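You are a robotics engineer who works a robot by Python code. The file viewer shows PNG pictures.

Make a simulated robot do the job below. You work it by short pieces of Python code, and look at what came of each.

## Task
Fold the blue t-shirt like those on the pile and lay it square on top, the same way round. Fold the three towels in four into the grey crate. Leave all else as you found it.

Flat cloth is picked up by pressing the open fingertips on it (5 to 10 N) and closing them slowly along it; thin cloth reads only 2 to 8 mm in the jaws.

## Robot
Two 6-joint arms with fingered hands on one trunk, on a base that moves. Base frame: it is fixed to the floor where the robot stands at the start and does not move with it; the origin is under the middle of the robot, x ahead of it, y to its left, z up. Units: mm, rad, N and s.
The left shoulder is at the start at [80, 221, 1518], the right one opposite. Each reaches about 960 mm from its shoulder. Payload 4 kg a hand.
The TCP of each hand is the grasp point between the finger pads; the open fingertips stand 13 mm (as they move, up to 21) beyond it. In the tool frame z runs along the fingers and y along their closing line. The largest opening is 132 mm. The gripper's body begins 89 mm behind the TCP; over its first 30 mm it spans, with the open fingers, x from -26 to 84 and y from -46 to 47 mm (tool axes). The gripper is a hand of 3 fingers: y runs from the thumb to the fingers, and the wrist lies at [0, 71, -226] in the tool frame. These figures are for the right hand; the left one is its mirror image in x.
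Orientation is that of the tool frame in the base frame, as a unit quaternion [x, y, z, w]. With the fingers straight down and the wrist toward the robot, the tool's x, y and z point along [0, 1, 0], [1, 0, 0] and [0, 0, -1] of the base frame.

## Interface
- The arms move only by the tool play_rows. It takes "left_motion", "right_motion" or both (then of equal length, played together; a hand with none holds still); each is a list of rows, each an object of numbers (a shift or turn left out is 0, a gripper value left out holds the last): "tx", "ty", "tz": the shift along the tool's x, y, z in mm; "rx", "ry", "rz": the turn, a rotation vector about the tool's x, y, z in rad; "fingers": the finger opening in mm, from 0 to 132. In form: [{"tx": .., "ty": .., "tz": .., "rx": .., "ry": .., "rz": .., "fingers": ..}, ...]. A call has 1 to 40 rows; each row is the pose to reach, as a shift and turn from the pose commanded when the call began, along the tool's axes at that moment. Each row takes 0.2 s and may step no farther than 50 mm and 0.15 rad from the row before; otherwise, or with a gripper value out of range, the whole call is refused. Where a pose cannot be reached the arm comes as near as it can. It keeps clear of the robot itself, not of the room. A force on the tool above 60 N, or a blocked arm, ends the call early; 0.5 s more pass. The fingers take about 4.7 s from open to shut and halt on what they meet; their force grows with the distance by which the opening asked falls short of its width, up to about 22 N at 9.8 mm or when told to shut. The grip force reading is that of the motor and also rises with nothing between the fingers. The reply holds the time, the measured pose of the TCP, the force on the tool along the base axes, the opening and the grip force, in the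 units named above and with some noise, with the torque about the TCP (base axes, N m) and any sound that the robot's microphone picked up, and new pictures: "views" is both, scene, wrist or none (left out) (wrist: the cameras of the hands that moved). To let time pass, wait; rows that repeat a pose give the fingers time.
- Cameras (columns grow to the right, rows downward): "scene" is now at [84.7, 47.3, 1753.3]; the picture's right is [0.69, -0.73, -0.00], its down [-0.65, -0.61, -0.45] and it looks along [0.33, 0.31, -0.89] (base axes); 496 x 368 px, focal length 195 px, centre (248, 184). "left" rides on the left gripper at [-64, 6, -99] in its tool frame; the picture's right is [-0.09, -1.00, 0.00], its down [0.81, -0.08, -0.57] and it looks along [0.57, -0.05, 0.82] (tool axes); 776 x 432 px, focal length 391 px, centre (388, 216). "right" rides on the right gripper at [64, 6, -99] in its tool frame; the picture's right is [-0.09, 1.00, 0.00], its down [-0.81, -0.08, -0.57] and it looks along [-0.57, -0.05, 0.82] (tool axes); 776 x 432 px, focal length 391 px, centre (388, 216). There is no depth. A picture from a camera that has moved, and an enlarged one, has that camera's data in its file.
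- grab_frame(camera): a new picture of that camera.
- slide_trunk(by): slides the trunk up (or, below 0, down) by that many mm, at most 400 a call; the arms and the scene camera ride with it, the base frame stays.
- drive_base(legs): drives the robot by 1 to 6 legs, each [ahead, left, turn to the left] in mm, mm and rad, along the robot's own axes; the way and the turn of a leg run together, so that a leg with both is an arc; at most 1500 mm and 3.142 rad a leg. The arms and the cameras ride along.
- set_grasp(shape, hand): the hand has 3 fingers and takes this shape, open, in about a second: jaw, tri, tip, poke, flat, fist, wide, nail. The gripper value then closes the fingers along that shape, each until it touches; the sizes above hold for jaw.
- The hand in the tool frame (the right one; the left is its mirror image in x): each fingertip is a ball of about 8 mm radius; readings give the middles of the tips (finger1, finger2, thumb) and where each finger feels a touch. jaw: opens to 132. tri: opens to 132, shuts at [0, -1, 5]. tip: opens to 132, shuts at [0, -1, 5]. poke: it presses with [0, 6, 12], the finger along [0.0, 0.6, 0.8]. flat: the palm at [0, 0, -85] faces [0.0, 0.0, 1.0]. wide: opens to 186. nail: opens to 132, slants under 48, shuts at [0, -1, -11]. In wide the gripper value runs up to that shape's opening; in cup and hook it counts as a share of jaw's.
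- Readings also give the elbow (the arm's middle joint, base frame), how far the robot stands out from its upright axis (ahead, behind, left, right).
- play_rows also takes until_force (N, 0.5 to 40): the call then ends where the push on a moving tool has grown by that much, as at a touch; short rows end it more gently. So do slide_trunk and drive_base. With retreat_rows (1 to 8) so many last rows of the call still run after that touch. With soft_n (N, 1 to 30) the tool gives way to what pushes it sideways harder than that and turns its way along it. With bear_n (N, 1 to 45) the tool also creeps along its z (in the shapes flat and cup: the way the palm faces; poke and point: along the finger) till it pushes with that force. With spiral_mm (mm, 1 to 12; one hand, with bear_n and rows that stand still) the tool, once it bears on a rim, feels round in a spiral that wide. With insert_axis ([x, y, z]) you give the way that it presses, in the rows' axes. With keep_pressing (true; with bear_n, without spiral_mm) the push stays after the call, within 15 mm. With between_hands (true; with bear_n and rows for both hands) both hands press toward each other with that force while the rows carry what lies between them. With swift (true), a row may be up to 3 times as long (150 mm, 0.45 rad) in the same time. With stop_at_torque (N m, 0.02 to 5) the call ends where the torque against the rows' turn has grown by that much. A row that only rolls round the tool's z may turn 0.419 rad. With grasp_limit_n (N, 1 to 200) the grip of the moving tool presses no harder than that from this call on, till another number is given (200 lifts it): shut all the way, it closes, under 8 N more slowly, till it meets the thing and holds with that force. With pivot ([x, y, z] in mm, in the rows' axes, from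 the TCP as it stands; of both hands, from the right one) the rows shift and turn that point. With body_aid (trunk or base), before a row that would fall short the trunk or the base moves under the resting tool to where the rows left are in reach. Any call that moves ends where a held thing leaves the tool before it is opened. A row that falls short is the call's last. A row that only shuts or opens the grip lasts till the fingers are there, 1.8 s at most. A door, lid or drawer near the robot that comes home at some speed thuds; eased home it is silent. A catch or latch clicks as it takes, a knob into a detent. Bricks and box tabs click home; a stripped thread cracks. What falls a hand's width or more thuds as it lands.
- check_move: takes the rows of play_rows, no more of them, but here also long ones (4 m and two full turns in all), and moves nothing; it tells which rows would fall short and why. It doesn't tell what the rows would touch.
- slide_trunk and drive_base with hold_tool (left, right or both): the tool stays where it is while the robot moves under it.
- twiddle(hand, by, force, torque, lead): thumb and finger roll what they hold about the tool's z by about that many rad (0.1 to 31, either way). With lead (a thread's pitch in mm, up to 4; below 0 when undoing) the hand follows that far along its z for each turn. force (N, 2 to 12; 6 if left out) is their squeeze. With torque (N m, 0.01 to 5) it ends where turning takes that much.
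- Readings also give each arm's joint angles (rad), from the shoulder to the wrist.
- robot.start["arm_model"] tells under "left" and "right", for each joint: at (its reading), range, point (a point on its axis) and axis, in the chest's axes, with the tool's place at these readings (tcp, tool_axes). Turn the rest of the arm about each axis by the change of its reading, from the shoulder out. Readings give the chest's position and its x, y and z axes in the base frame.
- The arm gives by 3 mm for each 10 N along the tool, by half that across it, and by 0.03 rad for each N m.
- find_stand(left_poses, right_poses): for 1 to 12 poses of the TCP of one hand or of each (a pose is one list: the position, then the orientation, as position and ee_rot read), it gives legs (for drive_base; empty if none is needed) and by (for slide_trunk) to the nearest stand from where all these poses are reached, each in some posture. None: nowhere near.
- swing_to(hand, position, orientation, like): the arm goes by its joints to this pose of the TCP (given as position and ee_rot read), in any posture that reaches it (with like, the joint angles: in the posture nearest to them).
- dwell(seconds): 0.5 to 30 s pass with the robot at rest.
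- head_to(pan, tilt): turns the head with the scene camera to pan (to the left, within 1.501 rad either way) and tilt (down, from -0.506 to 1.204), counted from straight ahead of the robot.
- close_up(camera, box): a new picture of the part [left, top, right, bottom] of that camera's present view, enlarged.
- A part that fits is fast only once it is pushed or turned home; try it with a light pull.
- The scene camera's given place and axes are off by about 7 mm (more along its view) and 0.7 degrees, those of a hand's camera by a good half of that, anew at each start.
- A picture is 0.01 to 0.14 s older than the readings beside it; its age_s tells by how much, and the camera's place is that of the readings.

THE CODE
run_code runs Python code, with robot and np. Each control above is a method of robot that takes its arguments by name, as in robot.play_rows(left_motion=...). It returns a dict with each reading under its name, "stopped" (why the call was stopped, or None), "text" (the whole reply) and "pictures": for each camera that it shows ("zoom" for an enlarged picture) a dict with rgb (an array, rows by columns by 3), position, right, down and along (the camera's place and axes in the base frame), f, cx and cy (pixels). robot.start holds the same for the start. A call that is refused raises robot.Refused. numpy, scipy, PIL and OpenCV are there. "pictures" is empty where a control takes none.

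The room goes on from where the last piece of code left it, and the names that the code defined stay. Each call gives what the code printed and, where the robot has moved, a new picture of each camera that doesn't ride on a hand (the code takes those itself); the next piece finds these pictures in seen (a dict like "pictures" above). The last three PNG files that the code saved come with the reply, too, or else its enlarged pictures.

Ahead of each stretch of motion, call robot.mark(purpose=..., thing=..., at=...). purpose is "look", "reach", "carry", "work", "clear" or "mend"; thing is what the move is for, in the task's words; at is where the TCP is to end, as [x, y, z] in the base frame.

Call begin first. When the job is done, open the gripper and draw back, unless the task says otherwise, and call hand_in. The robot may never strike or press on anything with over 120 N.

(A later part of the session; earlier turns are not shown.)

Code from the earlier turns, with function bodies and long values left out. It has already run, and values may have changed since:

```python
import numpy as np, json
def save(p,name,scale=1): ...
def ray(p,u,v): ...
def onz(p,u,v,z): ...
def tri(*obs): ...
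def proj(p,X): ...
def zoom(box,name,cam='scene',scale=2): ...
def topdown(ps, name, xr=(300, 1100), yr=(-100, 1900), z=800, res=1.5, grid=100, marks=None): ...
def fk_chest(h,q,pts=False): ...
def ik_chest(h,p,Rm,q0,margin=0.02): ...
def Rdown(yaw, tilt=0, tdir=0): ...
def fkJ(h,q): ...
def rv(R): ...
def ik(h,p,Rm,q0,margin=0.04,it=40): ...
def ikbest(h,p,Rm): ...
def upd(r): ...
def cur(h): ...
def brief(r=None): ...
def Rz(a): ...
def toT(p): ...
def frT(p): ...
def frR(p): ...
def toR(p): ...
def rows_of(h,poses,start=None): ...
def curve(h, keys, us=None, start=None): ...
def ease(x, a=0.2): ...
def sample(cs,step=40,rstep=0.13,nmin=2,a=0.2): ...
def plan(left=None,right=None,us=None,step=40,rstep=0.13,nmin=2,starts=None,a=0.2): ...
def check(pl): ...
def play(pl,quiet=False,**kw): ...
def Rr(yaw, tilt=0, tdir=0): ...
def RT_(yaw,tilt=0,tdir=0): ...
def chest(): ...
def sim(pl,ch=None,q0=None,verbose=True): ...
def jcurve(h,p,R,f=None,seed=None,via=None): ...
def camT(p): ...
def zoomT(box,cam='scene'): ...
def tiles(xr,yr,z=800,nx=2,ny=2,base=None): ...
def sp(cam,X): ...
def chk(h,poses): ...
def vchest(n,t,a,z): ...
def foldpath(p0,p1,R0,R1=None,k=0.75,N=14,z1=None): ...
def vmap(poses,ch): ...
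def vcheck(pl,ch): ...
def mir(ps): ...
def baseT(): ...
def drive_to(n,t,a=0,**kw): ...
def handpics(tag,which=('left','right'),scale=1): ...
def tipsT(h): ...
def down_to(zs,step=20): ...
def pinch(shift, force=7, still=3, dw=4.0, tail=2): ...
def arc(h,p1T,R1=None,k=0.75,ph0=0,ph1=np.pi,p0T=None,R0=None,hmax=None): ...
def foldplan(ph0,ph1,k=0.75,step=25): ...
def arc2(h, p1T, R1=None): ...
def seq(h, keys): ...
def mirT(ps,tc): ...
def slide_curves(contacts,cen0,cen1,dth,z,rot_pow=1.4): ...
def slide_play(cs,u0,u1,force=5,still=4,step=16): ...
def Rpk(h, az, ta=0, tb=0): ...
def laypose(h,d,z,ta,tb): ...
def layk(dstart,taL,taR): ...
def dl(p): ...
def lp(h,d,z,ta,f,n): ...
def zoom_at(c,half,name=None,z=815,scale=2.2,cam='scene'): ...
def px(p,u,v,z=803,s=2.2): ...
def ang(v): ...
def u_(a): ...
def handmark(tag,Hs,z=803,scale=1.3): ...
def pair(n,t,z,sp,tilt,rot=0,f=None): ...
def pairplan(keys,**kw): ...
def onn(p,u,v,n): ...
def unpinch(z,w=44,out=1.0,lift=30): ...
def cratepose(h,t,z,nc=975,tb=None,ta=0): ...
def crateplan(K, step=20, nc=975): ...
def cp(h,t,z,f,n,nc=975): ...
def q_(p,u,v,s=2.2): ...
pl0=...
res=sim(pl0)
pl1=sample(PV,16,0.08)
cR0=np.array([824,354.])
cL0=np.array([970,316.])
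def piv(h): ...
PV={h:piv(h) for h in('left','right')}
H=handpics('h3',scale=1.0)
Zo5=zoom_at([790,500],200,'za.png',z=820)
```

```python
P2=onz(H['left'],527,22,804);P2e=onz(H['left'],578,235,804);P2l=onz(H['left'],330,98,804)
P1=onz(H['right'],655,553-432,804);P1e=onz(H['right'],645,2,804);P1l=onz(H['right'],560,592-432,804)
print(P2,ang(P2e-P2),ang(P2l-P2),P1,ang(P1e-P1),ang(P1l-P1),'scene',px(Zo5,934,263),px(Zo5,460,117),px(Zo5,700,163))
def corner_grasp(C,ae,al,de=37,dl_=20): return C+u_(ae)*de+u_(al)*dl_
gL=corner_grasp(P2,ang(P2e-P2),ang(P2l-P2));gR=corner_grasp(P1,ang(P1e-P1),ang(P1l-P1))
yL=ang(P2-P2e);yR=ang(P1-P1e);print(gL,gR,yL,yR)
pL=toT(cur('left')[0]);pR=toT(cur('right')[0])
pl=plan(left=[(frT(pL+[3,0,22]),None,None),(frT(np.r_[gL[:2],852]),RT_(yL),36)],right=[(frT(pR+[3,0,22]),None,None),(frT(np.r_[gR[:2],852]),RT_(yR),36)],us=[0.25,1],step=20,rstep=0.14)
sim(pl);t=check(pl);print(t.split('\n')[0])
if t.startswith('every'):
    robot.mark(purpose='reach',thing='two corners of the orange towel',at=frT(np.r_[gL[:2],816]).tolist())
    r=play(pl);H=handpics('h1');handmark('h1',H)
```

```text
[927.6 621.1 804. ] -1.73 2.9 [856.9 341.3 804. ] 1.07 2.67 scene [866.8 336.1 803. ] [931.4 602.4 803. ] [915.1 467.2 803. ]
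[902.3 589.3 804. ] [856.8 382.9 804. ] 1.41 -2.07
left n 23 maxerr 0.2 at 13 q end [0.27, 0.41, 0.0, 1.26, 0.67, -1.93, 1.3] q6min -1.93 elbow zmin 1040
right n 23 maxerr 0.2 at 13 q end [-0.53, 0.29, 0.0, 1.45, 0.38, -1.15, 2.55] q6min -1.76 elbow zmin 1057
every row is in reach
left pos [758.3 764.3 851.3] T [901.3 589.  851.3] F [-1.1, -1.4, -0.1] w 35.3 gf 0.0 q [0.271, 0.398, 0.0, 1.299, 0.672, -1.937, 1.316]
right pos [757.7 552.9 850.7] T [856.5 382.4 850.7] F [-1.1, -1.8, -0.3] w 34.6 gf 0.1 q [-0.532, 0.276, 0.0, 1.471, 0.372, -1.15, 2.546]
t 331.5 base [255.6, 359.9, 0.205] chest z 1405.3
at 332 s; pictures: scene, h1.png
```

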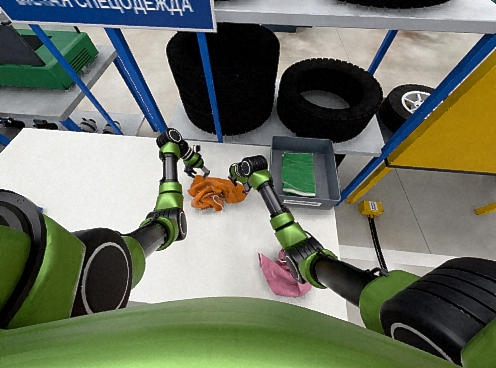

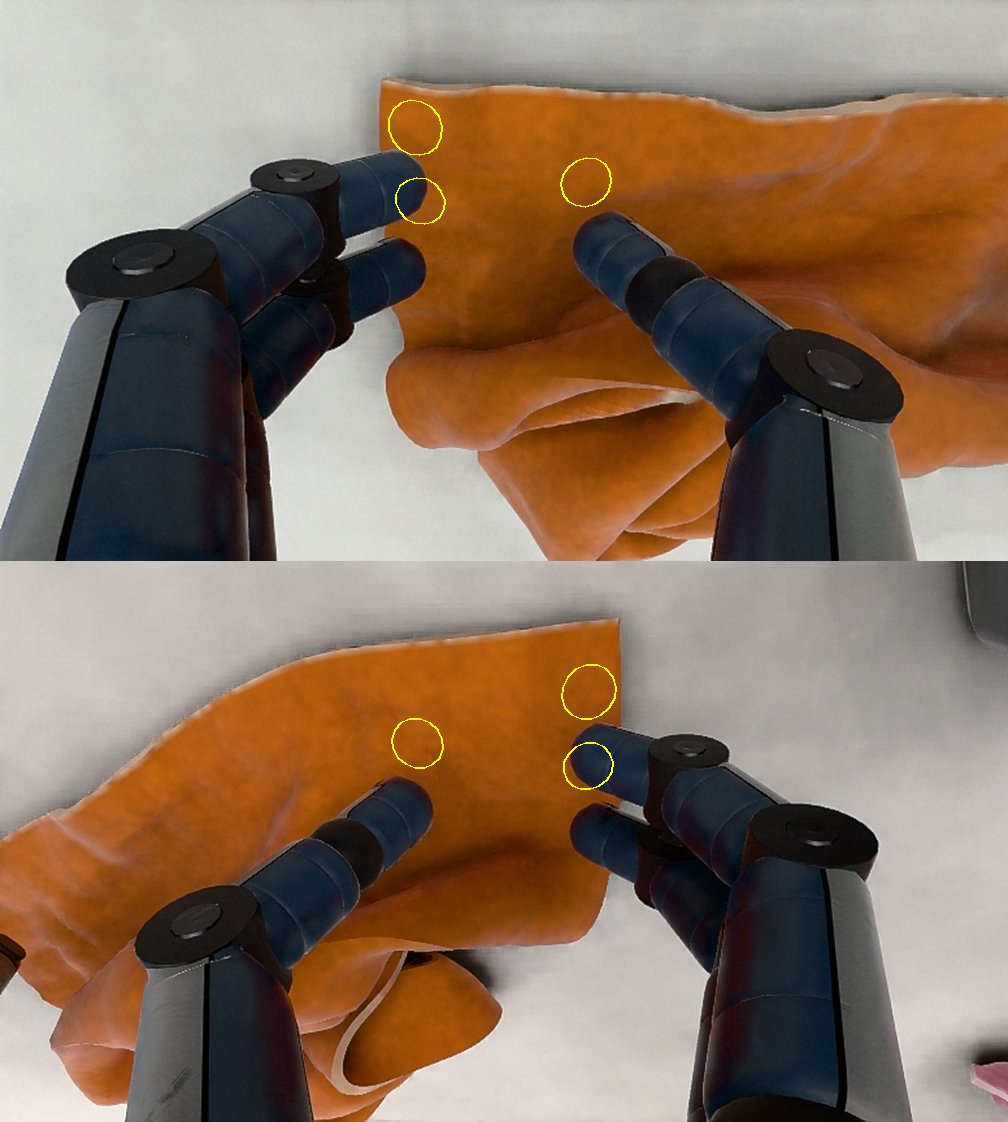

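```python
gL=toT(cur('left')[0])+u_(yL-np.pi/2)*4;gR=toT(cur('right')[0])+u_(yR+np.pi/2)*10
pl=plan(left=[(frT(np.r_[gL[:2],836]),None,None),(frT(np.r_[gL[:2],820]),None,None)],right=[(frT(np.r_[gR[:2],836]),None,None),(frT(np.r_[gR[:2],820]),None,None)],us=[0.55,1],step=14)
r=play(pl,quiet=True)
r=pinch({'left':-1.1,'right':-1.1},force=8)
H=handpics('h2',scale=1.0)
print(np.linalg.norm(cur('left')[0]-cur('right')[0]))
```

```text
left pos [763.8 747.9 814.2] T [903.2 571.8 814.2] F [-0.9, 1.3, 9.2] w 16.1 gf 22.2 q [0.237, 0.394, 0.0, 1.194, 0.651, -1.826, 1.272]
right pos [772.4 565.2 814.1] T [873.4 391.3 814.1] F [-0.8, -3.9, 8.6] w 11.2 gf 21.7 q [-0.531, 0.337, 0.0, 1.276, 0.398, -1.028, 2.489]
t 336.2 base [255.6, 359.9, 0.205] chest z 1405.4
182.9023236593783
at 336 s; pictures: scene, h2.png
```

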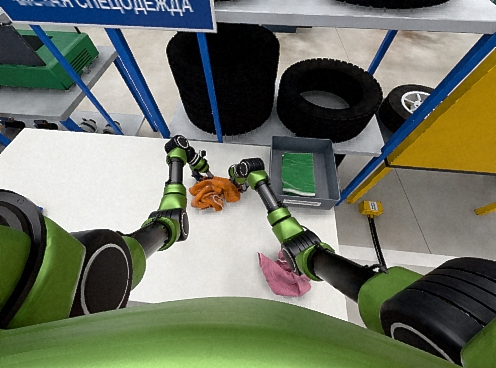

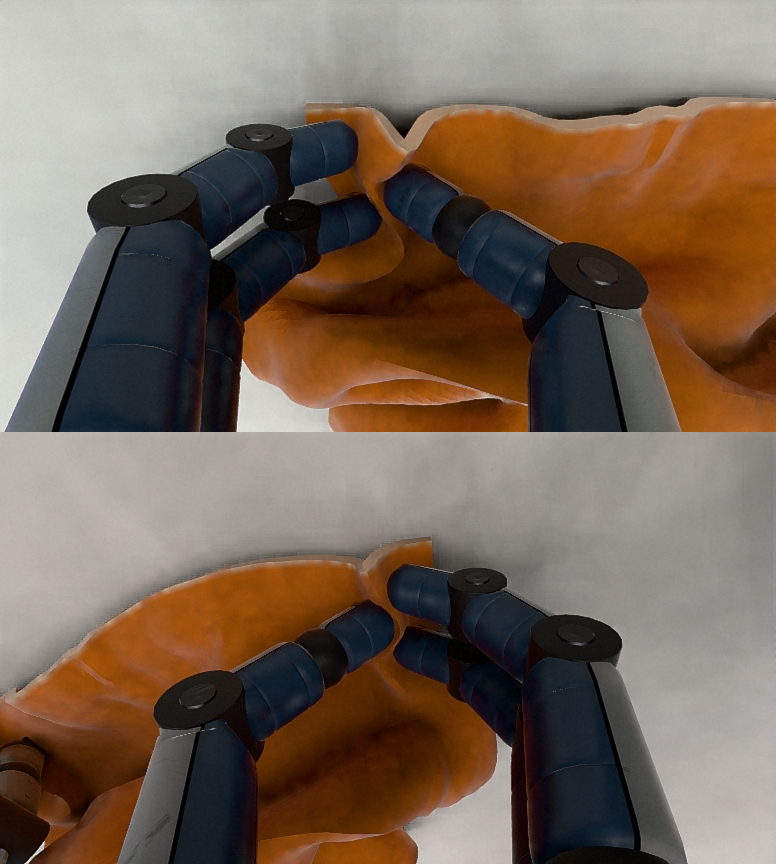

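```python
def vpair(K,ch,q0=None):
    P=[pair(*k) for k in K];pl={'left':[p[0] for p in P],'right':[p[1] for p in P]}
    res=sim(pl,ch,q0,verbose=False);print({h:np.round(res[h][0]).tolist() for h in res},[l[:130] for l in vcheck(pl,ch).split('\n') if 'fingertips' not in l])
b=baseT()
vpair([(900,460,1200,182,0.9),(940,450,1330,182,1.05),(1000,450,1300,182,1.1),(910,450,1230,182,1.0),(790,450,1140,182,0.85),(680,450,1060,182,0.6),(740,450,1045,182,0.5),(835,450,965,182,0.35)],vchest(b[0],b[1],b[2],1585))
vpair([(835,450,965,182,0.35),(905,450,880,182,0.16),(948,450,822,182,0)],vchest(b[0],b[1],b[2],1405))
print(vcheck({'left':[(frT([850,560,865]),RT_(1.57),None),(frT([760,450,820]),RT_(1.57),None),(frT([760,450,960]),RT_(1.57),None)],'right':[(frT([945,360,865]),RT_(-1.57),None),(frT([942,450,820]),RT_(-1.57),None),(frT([942,450,960]),RT_(-1.57,0.2),None)]},vchest(b[0],b[1],b[2],1405)).split('\n')[:2])
pl=pairplan([(886,478,880,182,0.12,-0.12),(885,468,1020,182,0.5,-0.04),(890,455,1152,182,0.95,0)],step=35)
sim(pl);t=check(pl);print(t.split('\n')[0])
if t.startswith('every'):
    robot.mark(purpose='work',thing='shake out the orange towel',at=frT([890,546,1332]).tolist())
    r=play(pl)
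    if not r['stopped']: r=upd(robot.slide_trunk(by=180));brief(r)
    H=handpics('h3');p=zoomT([140,80,330,260]);save(p,'za.png',2.2);Zh=p
```

```text
{'left': [0.0, 0.0, 0.0, 0.0, 0.0, 0.0, 0.0, 0.0], 'right': [0.0, 0.0, 0.0, 0.0, 0.0, 0.0, 0.0, 0.0]} ["left hand would fall short: row 6, 7 (row 6: the arm would meet the robot's body; short by 120.0 mm and 0.227 rad; another posture"]
{'left': [0.0, 0.0, 0.0], 'right': [0.0, 0.0, 0.0]} ['every row is in reach']
['every row is in reach', 'left fingertips at the last pose, as now bent (base frame): [[652.0, 619.0, 952.0], [630.0, 606.0, 955.0], [645.0, 593.0, 957.0]]']
left n 16 maxerr 0.2 at 14 q end [0.32, 0.11, 0.0, 2.36, 0.94, -1.68, 1.41] q6min -1.92 elbow zmin 1038
right n 16 maxerr 0.2 at 3 q end [-0.62, 0.23, 0.0, 2.2, 0.17, -1.33, 1.88] q6min -1.41 elbow zmin 1049
every row is in reach
left pos [ 757.1  722.1 1148.9] T [ 891.3  548.  1148.9] F [-0.8, -4.3, 2.1] w 10.8 gf 21.9 q [0.328, 0.105, 0.0, 2.372, 0.956, -1.686, 1.41]
right pos [ 794.8  542.6 1148.4] T [ 890.6  364.6 1148.4] F [-2.7, -1.0, -1.0] w 9.4 gf 21.7 q [-0.63, 0.222, 0.0, 2.208, 0.157, -1.333, 1.885]
t 339.9 base [255.6, 359.9, 0.205] chest z 1405.3
left pos [ 757.3  722.7 1327.9] T [ 891.6  548.5 1327.9] F [-0.9, -4.7, 2.2] w 10.8 gf 21.7 q [0.33, 0.105, 0.0, 2.372, 0.958, -1.688, 1.41]
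right pos [ 795.7  543.1 1327.8] T [ 891.6  364.9 1327.8] F [-3.0, -0.5, -1.4] w 9.4 gf 22.1 q [-0.628, 0.223, 0.0, 2.206, 0.157, -1.333, 1.885]
t 343.1 base [255.6, 359.9, 0.205] chest z 1584.3
at 345 s; pictures: scene, h3.png, za.png
```

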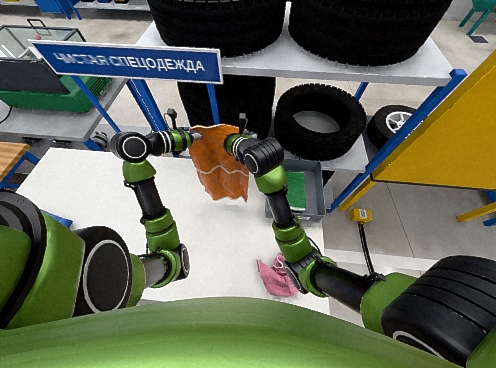

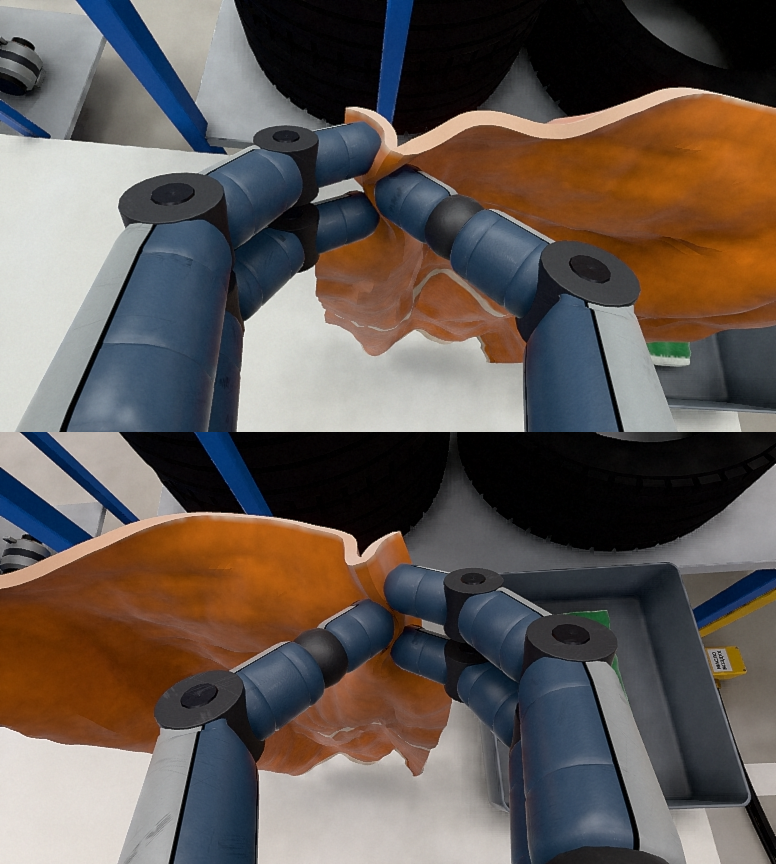

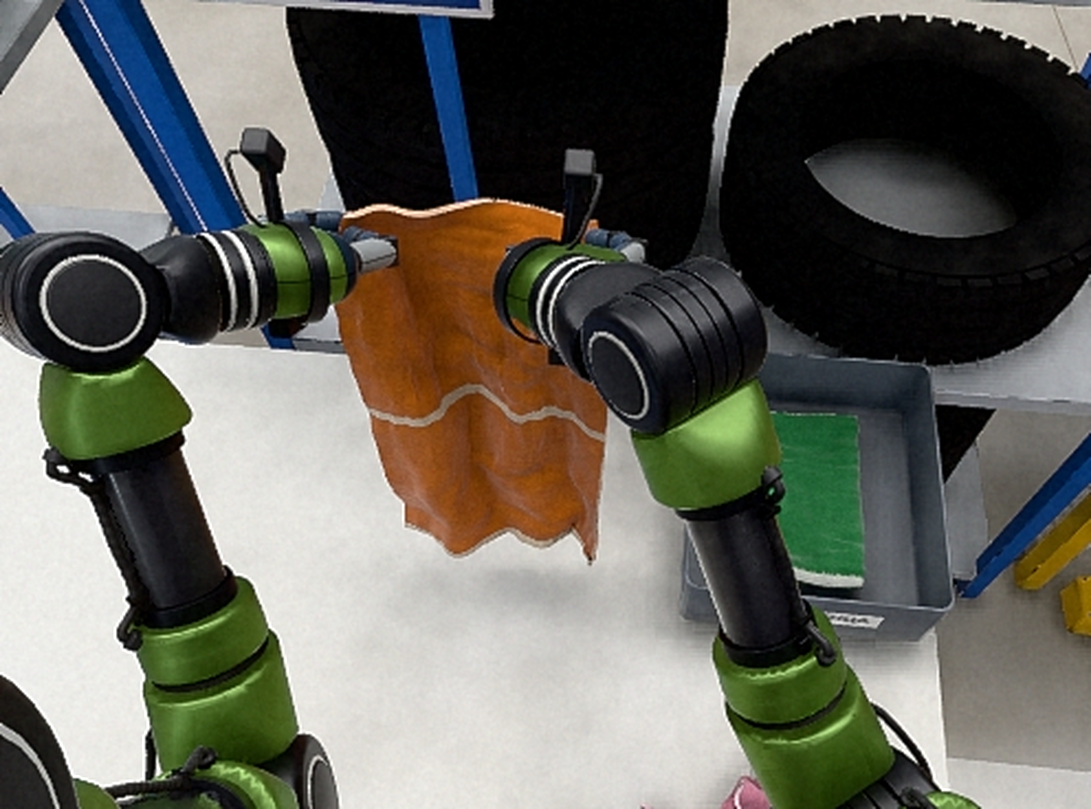

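```python
for tl,nn in[(0.35,680),(0.2,680),(0.35,700)]:
    pl=pairplan([(955,450,1325,188,1.05),(1005,450,1300,190,1.1),(915,450,1230,190,0.95),(795,450,1140,190,0.65),(nn,450,1060,190,tl)],step=26)
    sim(pl);t=check(pl);print(tl,nn,t.split('\n')[0][:200])
    if t.startswith('every'):break
if t.startswith('every'):
    robot.mark(purpose='work',thing='fold the orange towel in half',at=frT([nn,545,1060]).tolist())
    r=play(pl)
    H=handpics('h3',scale=1.0)
    T7=tiles((650,1080),(230,680),nx=1,ny=1);topdown(T7,'t4.png',xr=(600,1120),yr=(200,750),res=0.6,z=803,grid=50);
```

```text
left n 31 maxerr 0.3 at 26 q end [0.46, -0.43, 0.0, 2.24, 0.79, -1.79, 1.17] q6min -1.79 elbow zmin 1208
right n 31 maxerr 0.3 at 3 q end [-0.81, -0.24, 0.0, 2.09, 0.28, -1.14, 2.23] q6min -1.32 elbow zmin 1208
0.35 680 every row is in reach
left pos [ 551.   673.8 1061.1] T [ 679.6  543.8 1061.1] F [-0.2, -2.8, 1.0] w 10.8 gf 22.1 q [0.457, -0.431, 0.0, 2.246, 0.787, -1.791, 1.176]
right pos [ 589.9  489.  1060.5] T [ 679.1  354.9 1060.5] F [-2.3, -0.3, 0.1] w 8.8 gf 21.7 q [-0.815, -0.243, 0.0, 2.101, 0.281, -1.14, 2.231]
t 354.7 base [255.6, 359.9, 0.205] chest z 1584.3
at 355 s; pictures: scene, h3.png, t4.png
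```

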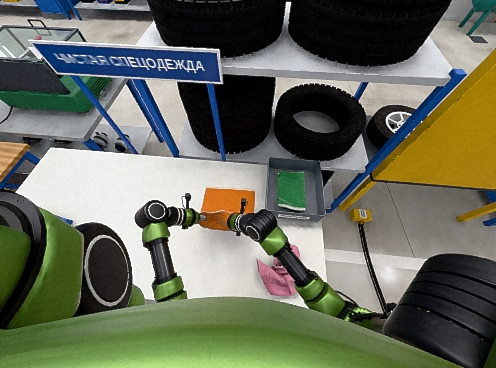

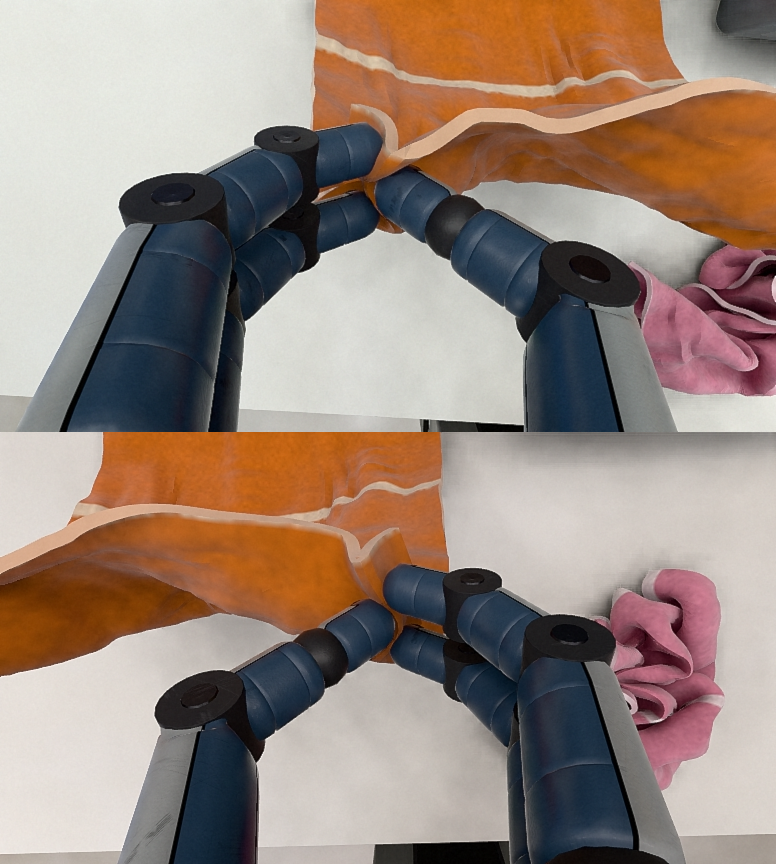

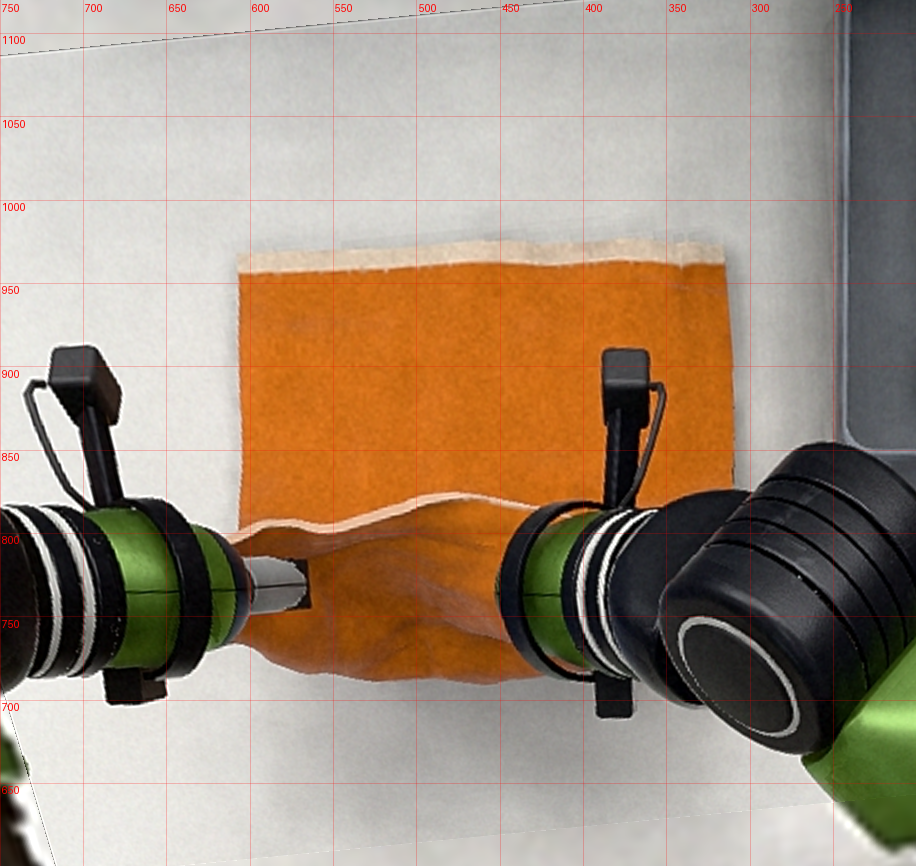

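```python
pl=pairplan([(738,456,1045,192,0.38),(836,461,965,194,0.3)],step=26)
sim(pl);t=check(pl);print(t.split('\n')[0])
r=play(pl,quiet=True)
r=upd(robot.slide_trunk(by=-190,hold_tool='both'));brief(r)
pl=pairplan([(905,462,880,195,0.15,0.01),(946,462,828,195,0.0,0.017)],step=22)
sim(pl);t=check(pl);print(t.split('\n')[0])
if t.startswith('every'):
    r=play(pl)
    H=handpics('h3',scale=1.3)
    T7=tiles((650,1080),(230,680),nx=1,ny=1);topdown(T7,'t4.png',xr=(650,1080),yr=(200,750),res=0.6,z=805,grid=50);
```

```text
left n 10 maxerr 0.2 at 0 q end [0.3, 0.01, 0.0, 1.58, 0.75, -1.56, 1.17] q6min -1.78 elbow zmin 1208
right n 10 maxerr 0.2 at 0 q end [-0.54, 0.13, 0.0, 1.44, 0.54, -1.02, 1.84] q6min -1.14 elbow zmin 1208
every row is in reach
left pos [701.1 721.1 965.1] T [836.3 558.7 965.1] F [-0.2, -2.2, 0.8] w 10.8 gf 21.6 q [0.302, 0.091, 0.0, 2.058, 0.829, -1.957, 1.564]
right pos [741.6 531.7 965.5] T [836.3 365.  965.5] F [-2.0, -1.2, -0.7] w 8.8 gf 21.5 q [-0.543, 0.199, 0.0, 1.918, 0.45, -1.501, 2.11]
t 360.8 base [255.6, 359.9, 0.205] chest z 1396.7
left n 11 maxerr 0.2 at 1 q end [0.21, 0.48, 0.0, 1.11, 0.69, -1.71, 1.44] q6min -1.94 elbow zmin 1028
right n 11 maxerr 0.3 at 1 q end [-0.38, 0.62, 0.0, 0.88, 0.68, -1.29, 1.81] q6min -1.49 elbow zmin 1038
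every row is in reach
left pos [805.7 744.5 827.2] T [943.5 559.7 827.2] F [-1.6, -1.8, 1.3] w 10.8 gf 22.3 q [0.209, 0.468, 0.0, 1.143, 0.693, -1.723, 1.452]
right pos [849.3 554.9 827.1] T [946.5 365.2 827.1] F [-1.1, -0.9, 0.5] w 7.3 gf 22.2 q [-0.384, 0.606, 0.0, 0.913, 0.677, -1.302, 1.822]
t 363.5 base [255.6, 359.9, 0.205] chest z 1396.7
at 363 s; pictures: scene, h3.png, t4.png
```

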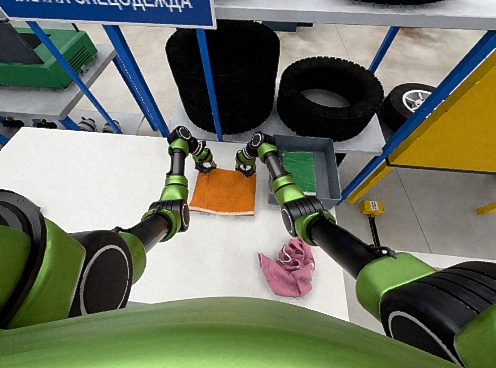

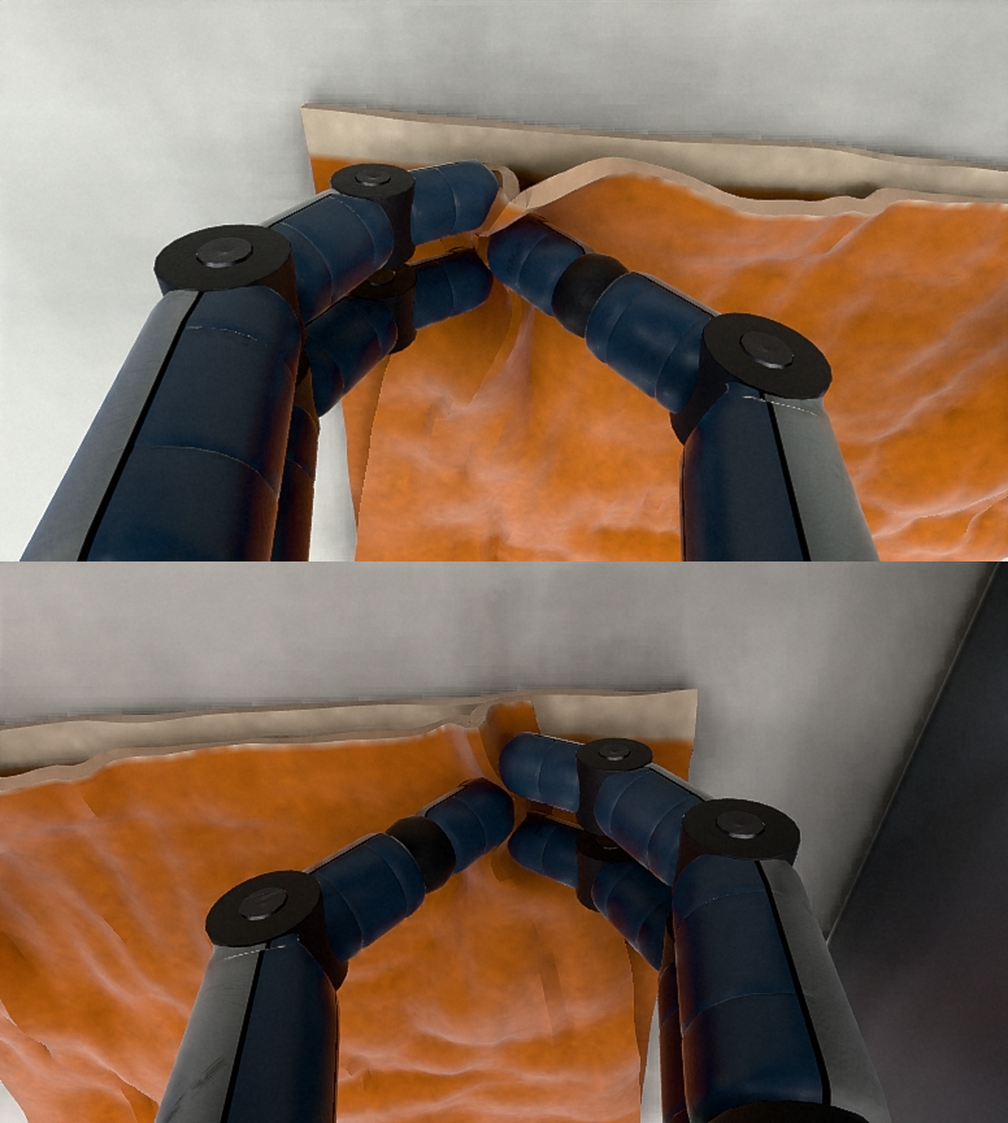

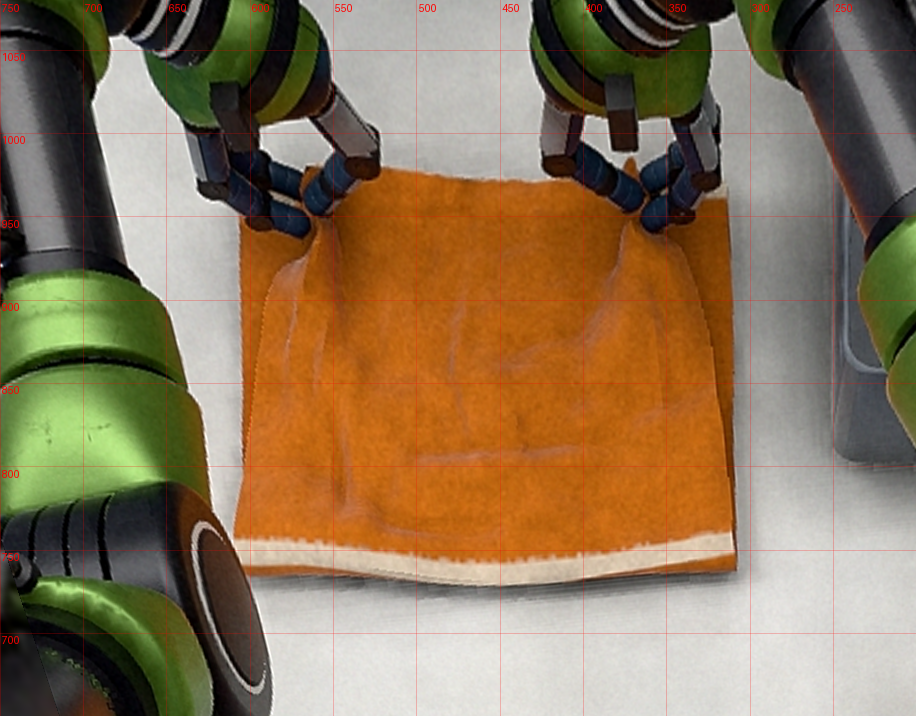

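```python
def unpinch(z,w=44,out=1.0,lift=30,dn=None):
    pl={}
    for h in('left','right'):
        p,R=cur(h);p=toT(p);y=toT(R[:,1]);y[2]=0
        p1=np.r_[p[:2],z]+[(dn or {}).get(h,0),0,0];p2=p1+y*out*(w-4)/2
        pl[h]=seq(h,[(p1,None,None,2),(p2,None,w,8),(p2,None,w,1),(p2+[0,0,lift]+y*3,None,w,3)])
    return pl
robot.mark(purpose='clear',thing='orange towel, folded in half',at=frT([947,580,850]).tolist())
r=play(unpinch(818.5,dn={'left':4,'right':1}))
T7=tiles((650,1080),(230,680),nx=1,ny=1);topdown(T7,'t4.png',xr=(650,1080),yr=(200,750),res=0.6,z=806,grid=50);
H=handpics('h3',scale=1.0)
```

```text
left pos [804.7 767.8 848.4] T [947.4 582.7 848.4] F [-0.3, -2.3, -0.2] w 43.4 gf 0.1 q [0.248, 0.492, 0.0, 1.166, 0.695, -1.784, 1.452]
right pos [855.7 532.3 847.9] T [948.  341.8 847.9] F [-0.5, -0.9, -0.2] w 42.3 gf 0.0 q [-0.346, 0.569, 0.0, 1.038, 0.67, -1.395, 1.847]
t 367.0 base [255.6, 359.9, 0.205] chest z 1396.7
at 367 s; pictures: scene, t4.png, h3.png
```

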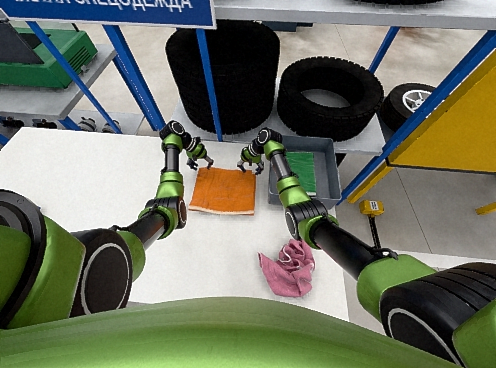

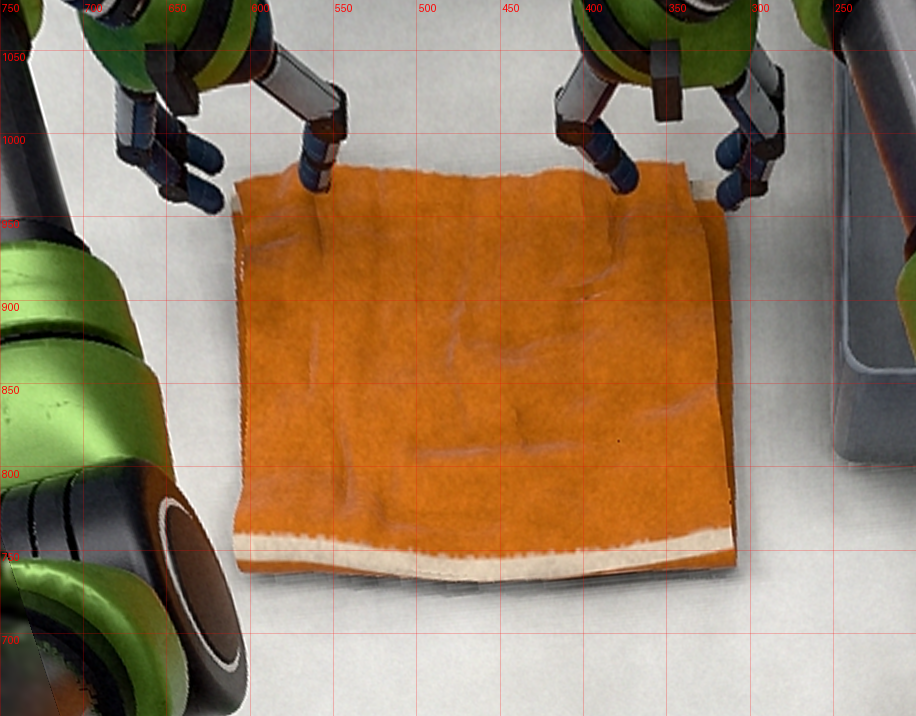

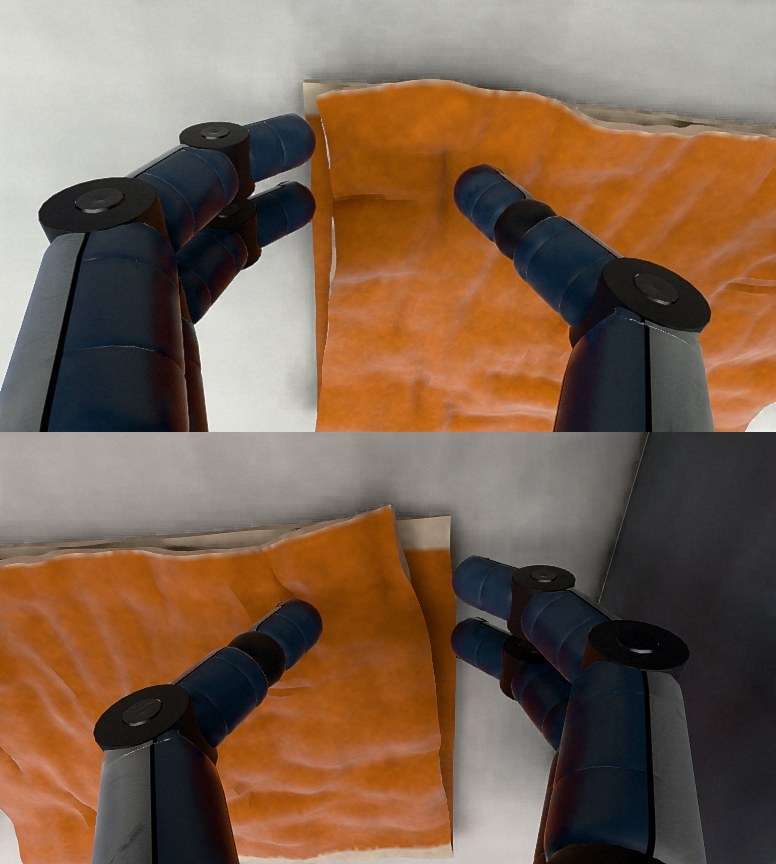

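```python
robot.mark(purpose='reach',thing='middle line of the orange towel',at=frT([760,461,818]).tolist())
pl=plan(left=[(frT([850,565,865]),RT_(1.57),None),(frT([765,470,850]),RT_(1.57),46),(frT([761,461,826]),RT_(1.57),46)],right=[(frT([948,385,858]),RT_(-1.57),None),(frT([944,458,848]),RT_(-1.57),46),(frT([943,466,826]),RT_(-1.57),46)],us=[0.4,0.85,1],step=30)
sim(pl);t=check(pl);print(t.split('\n')[0])
if t.startswith('every'):
    r=play(pl)
    H=handpics('h1');handmark('h1',H,z=807,scale=1.0)
    r=pinch({'left':0,'right':0},force=8)
    H=handpics('h2',scale=1.0)
```

```text
left n 15 maxerr 0.3 at 1 q end [0.04, -0.06, 0.0, 1.83, 0.71, -1.75, 1.68] q6min -1.93 elbow zmin 1020
right n 15 maxerr 0.2 at 6 q end [-0.54, 0.85, 0.0, 0.46, 0.7, -1.03, 1.81] q6min -1.38 elbow zmin 1105
every row is in reach
left pos [647.7 609.8 825.7] T [760.8 461.  825.7] F [-0.8, -1.4, 0.3] w 45.1 gf 0.1 q [0.04, -0.072, 0.0, 1.857, 0.714, -1.754, 1.682]
right pos [824.8 652.7 826.3] T [943.  466.  826.3] F [-1.4, -1.6, -0.4] w 44.1 gf 0.1 q [-0.538, 0.81, 0.0, 0.55, 0.682, -1.068, 1.854]
t 371.3 base [255.6, 359.9, 0.205] chest z 1393.8
left pos [648.5 609.6 816.4] T [761.6 460.6 816.4] F [-0.3, -0.6, 8.3] w 15.7 gf 22.1 q [0.04, -0.072, 0.0, 1.827, 0.709, -1.73, 1.662]
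right pos [825.2 653.6 817.4] T [943.6 466.7 817.4] F [-1.6, -2.2, 7.5] w 16.4 gf 21.5 q [-0.538, 0.862, 0.0, 0.415, 0.714, -1.005, 1.794]
t 376.4 base [255.6, 359.9, 0.205] chest z 1393.9
at 376 s; pictures: scene, h1.png, h2.png
```

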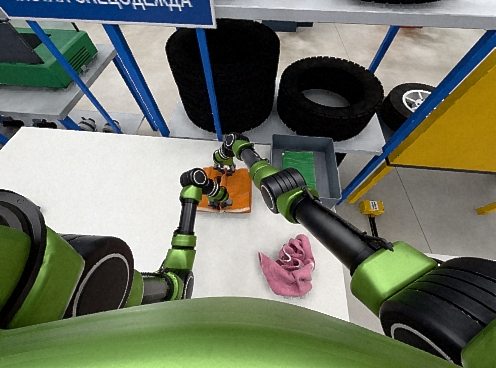

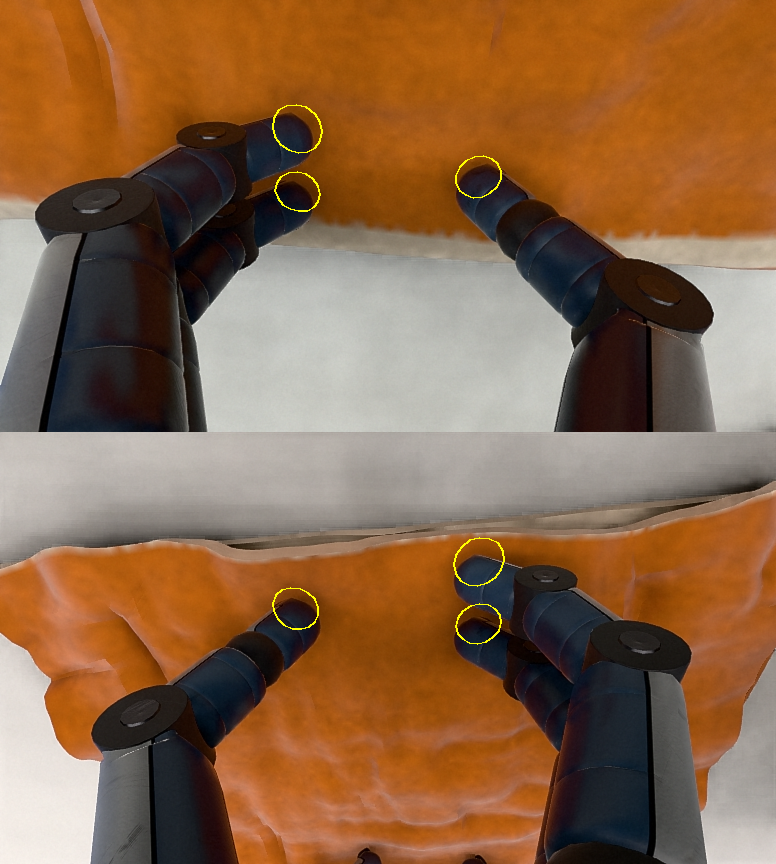

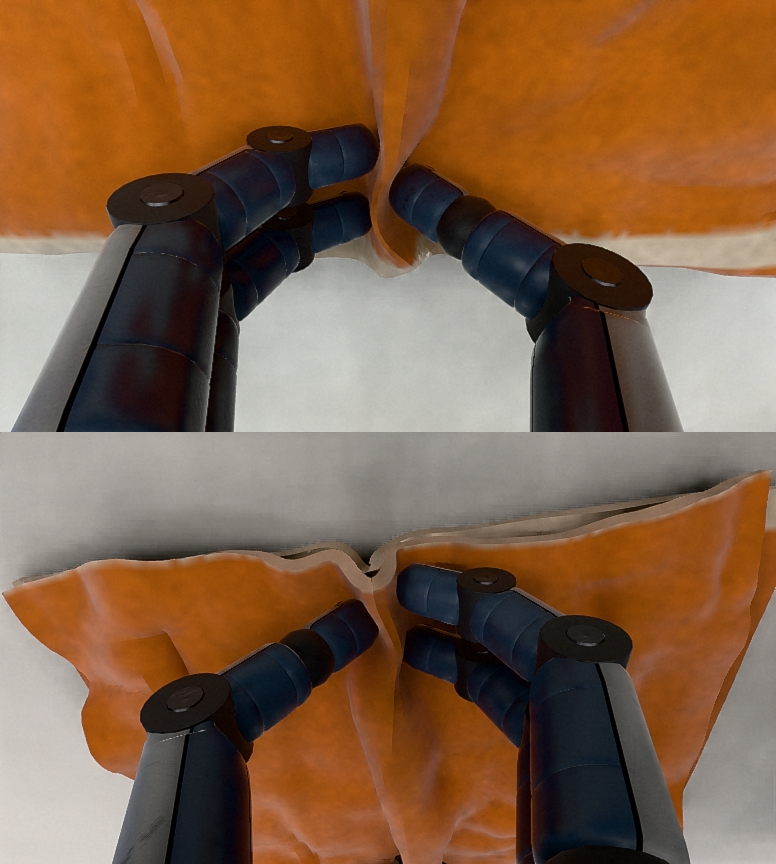

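```python
SPN=180
def crateplan2(K,step=20):
    # K: (nc,t,z,tb_right,tb_left,ta)
    return plan(**{h:[cratepose(h,k[1],k[2],nc=k[0],tb=(k[3] if h=='right' else k[4]),ta=k[5]) for k in K] for h in('left','right')},step=step,rstep=0.08)
pl=crateplan2([(858,458,900,0.1,0.06,0),(905,420,1000,0.2,0.15,0),(965,330,1062,0.22,0.18,0),(975,245,1062,0.22,0.15,0.1),(975,216,1030,0.2,0.1,0.35),(975,214,982,0.2,0.05,0.6)],24)
sim(pl);t=check(pl);print([l[:200] for l in t.split('\n') if 'fingertips' not in l])
if t.startswith('every'):
    robot.mark(purpose='carry',thing='orange towel, folded in four',at=cratepose('right',45,852)[0].tolist())
    r=play(pl)
    H=handpics('h3',scale=1.3)
    p=zoomT([230,105,370,220]);save(p,'za.png',2.2)
```

```text
left n 34 maxerr 1.0 at 6 q end [-0.66, 0.68, 0.0, 1.23, 0.05, -1.82, 2.25] q6min -1.96 elbow zmin 1018
right n 34 maxerr 1.0 at 33 q end [0.07, 0.8, 0.0, 0.78, 1.3, -1.59, 1.37] q6min -1.65 elbow zmin 1125
['every row is in reach']
left pos [819.4 393.1 978.8] T [883.5 213.2 978.8] F [0.8, 0.7, 0.8] w 12.9 gf 22.4 q [-0.675, 0.663, 0.0, 1.269, 0.045, -1.829, 2.255]
right pos [996.4 430.8 978.4] T [1064.4  213.1  978.4] F [-1.3, -2.7, 0.5] w 14.3 gf 22.0 q [0.073, 0.759, 0.0, 0.852, 1.307, -1.599, 1.393]
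t 384.5 base [255.6, 359.9, 0.205] chest z 1393.8
at 385 s; pictures: scene, h3.png, za.png
```

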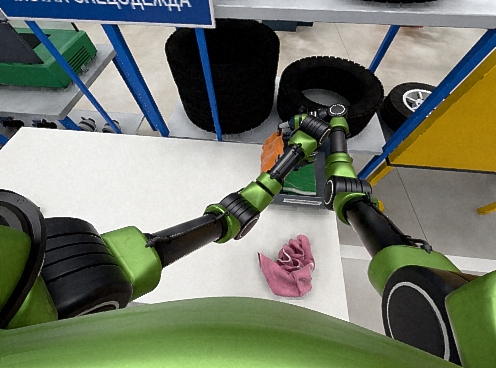

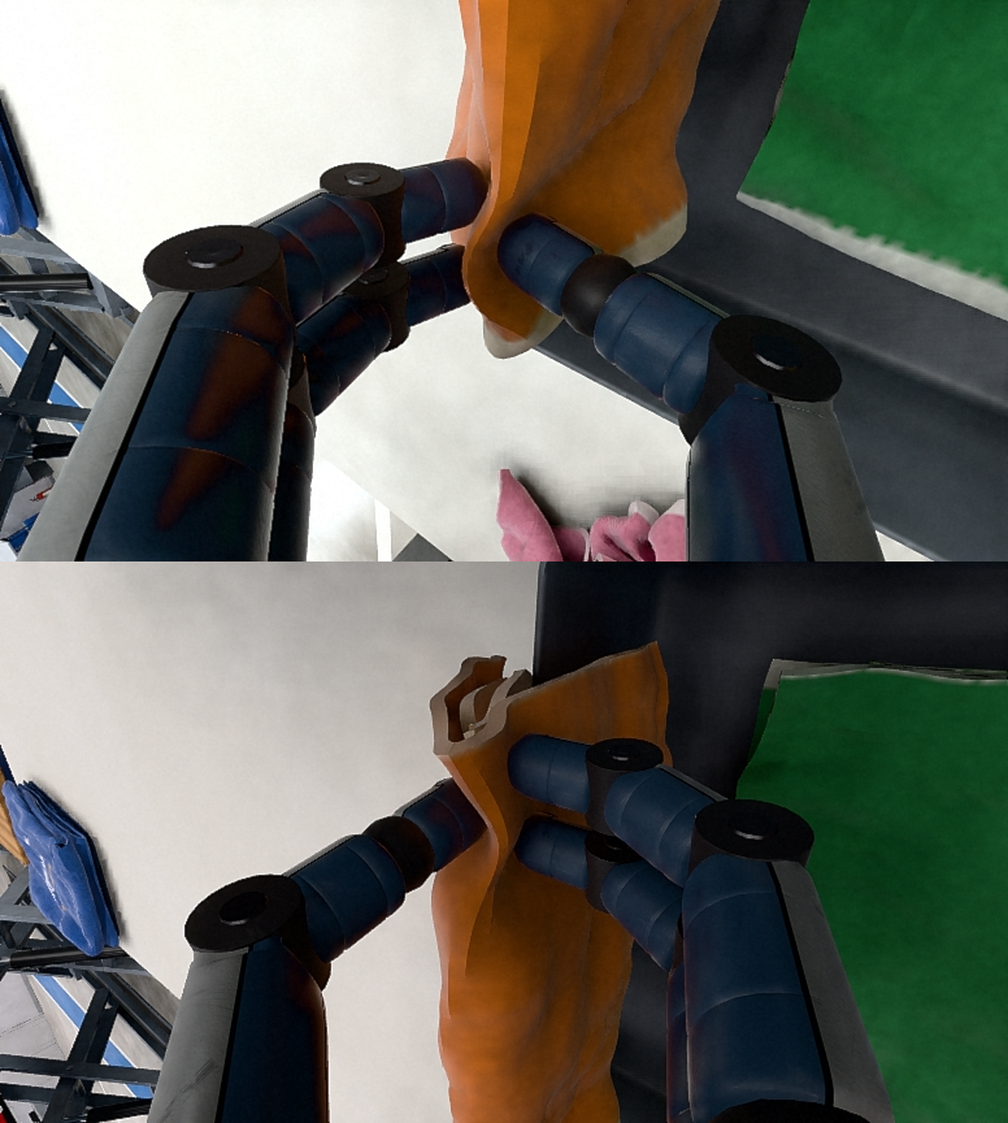

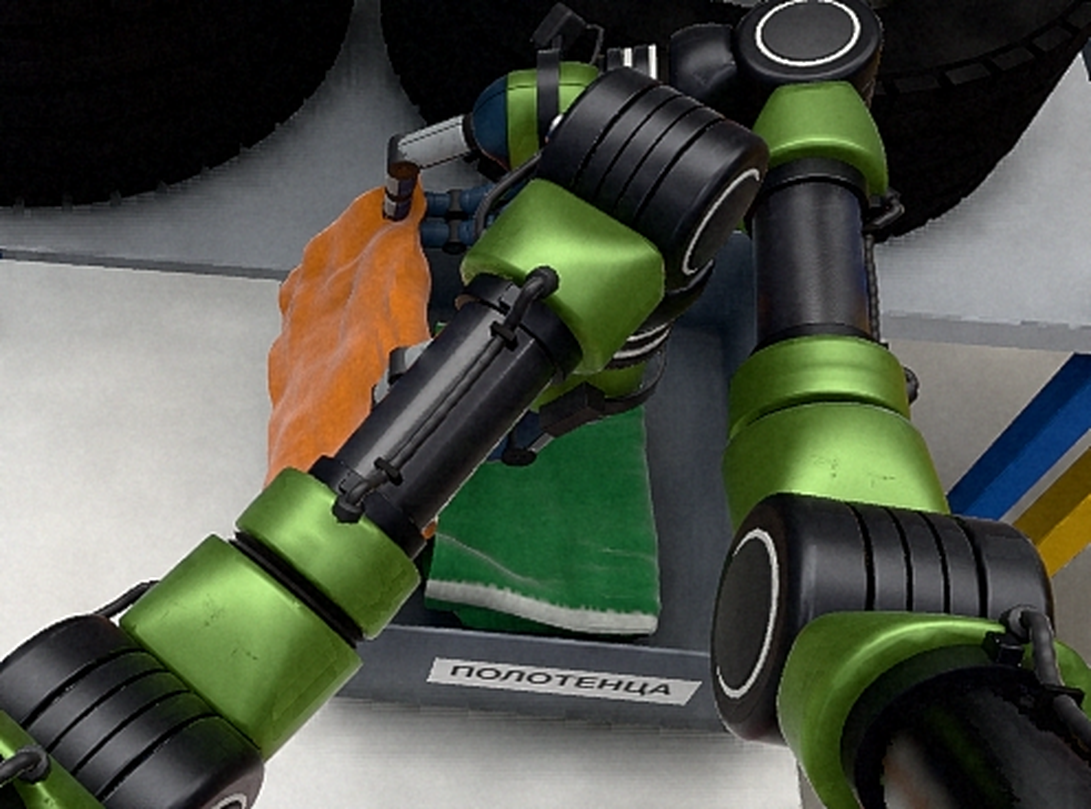

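```python
import inspect
print(SPN)
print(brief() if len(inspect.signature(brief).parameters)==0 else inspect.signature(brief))
```

```text
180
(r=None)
at 385 s; pictures: none, as the robot has not moved
```

```python
p=zoom_at([975,150],260,'a.png',z=900)
H=handpics('b',scale=1.2)
```

```text
at 385 s; pictures: a.png, b.png
```

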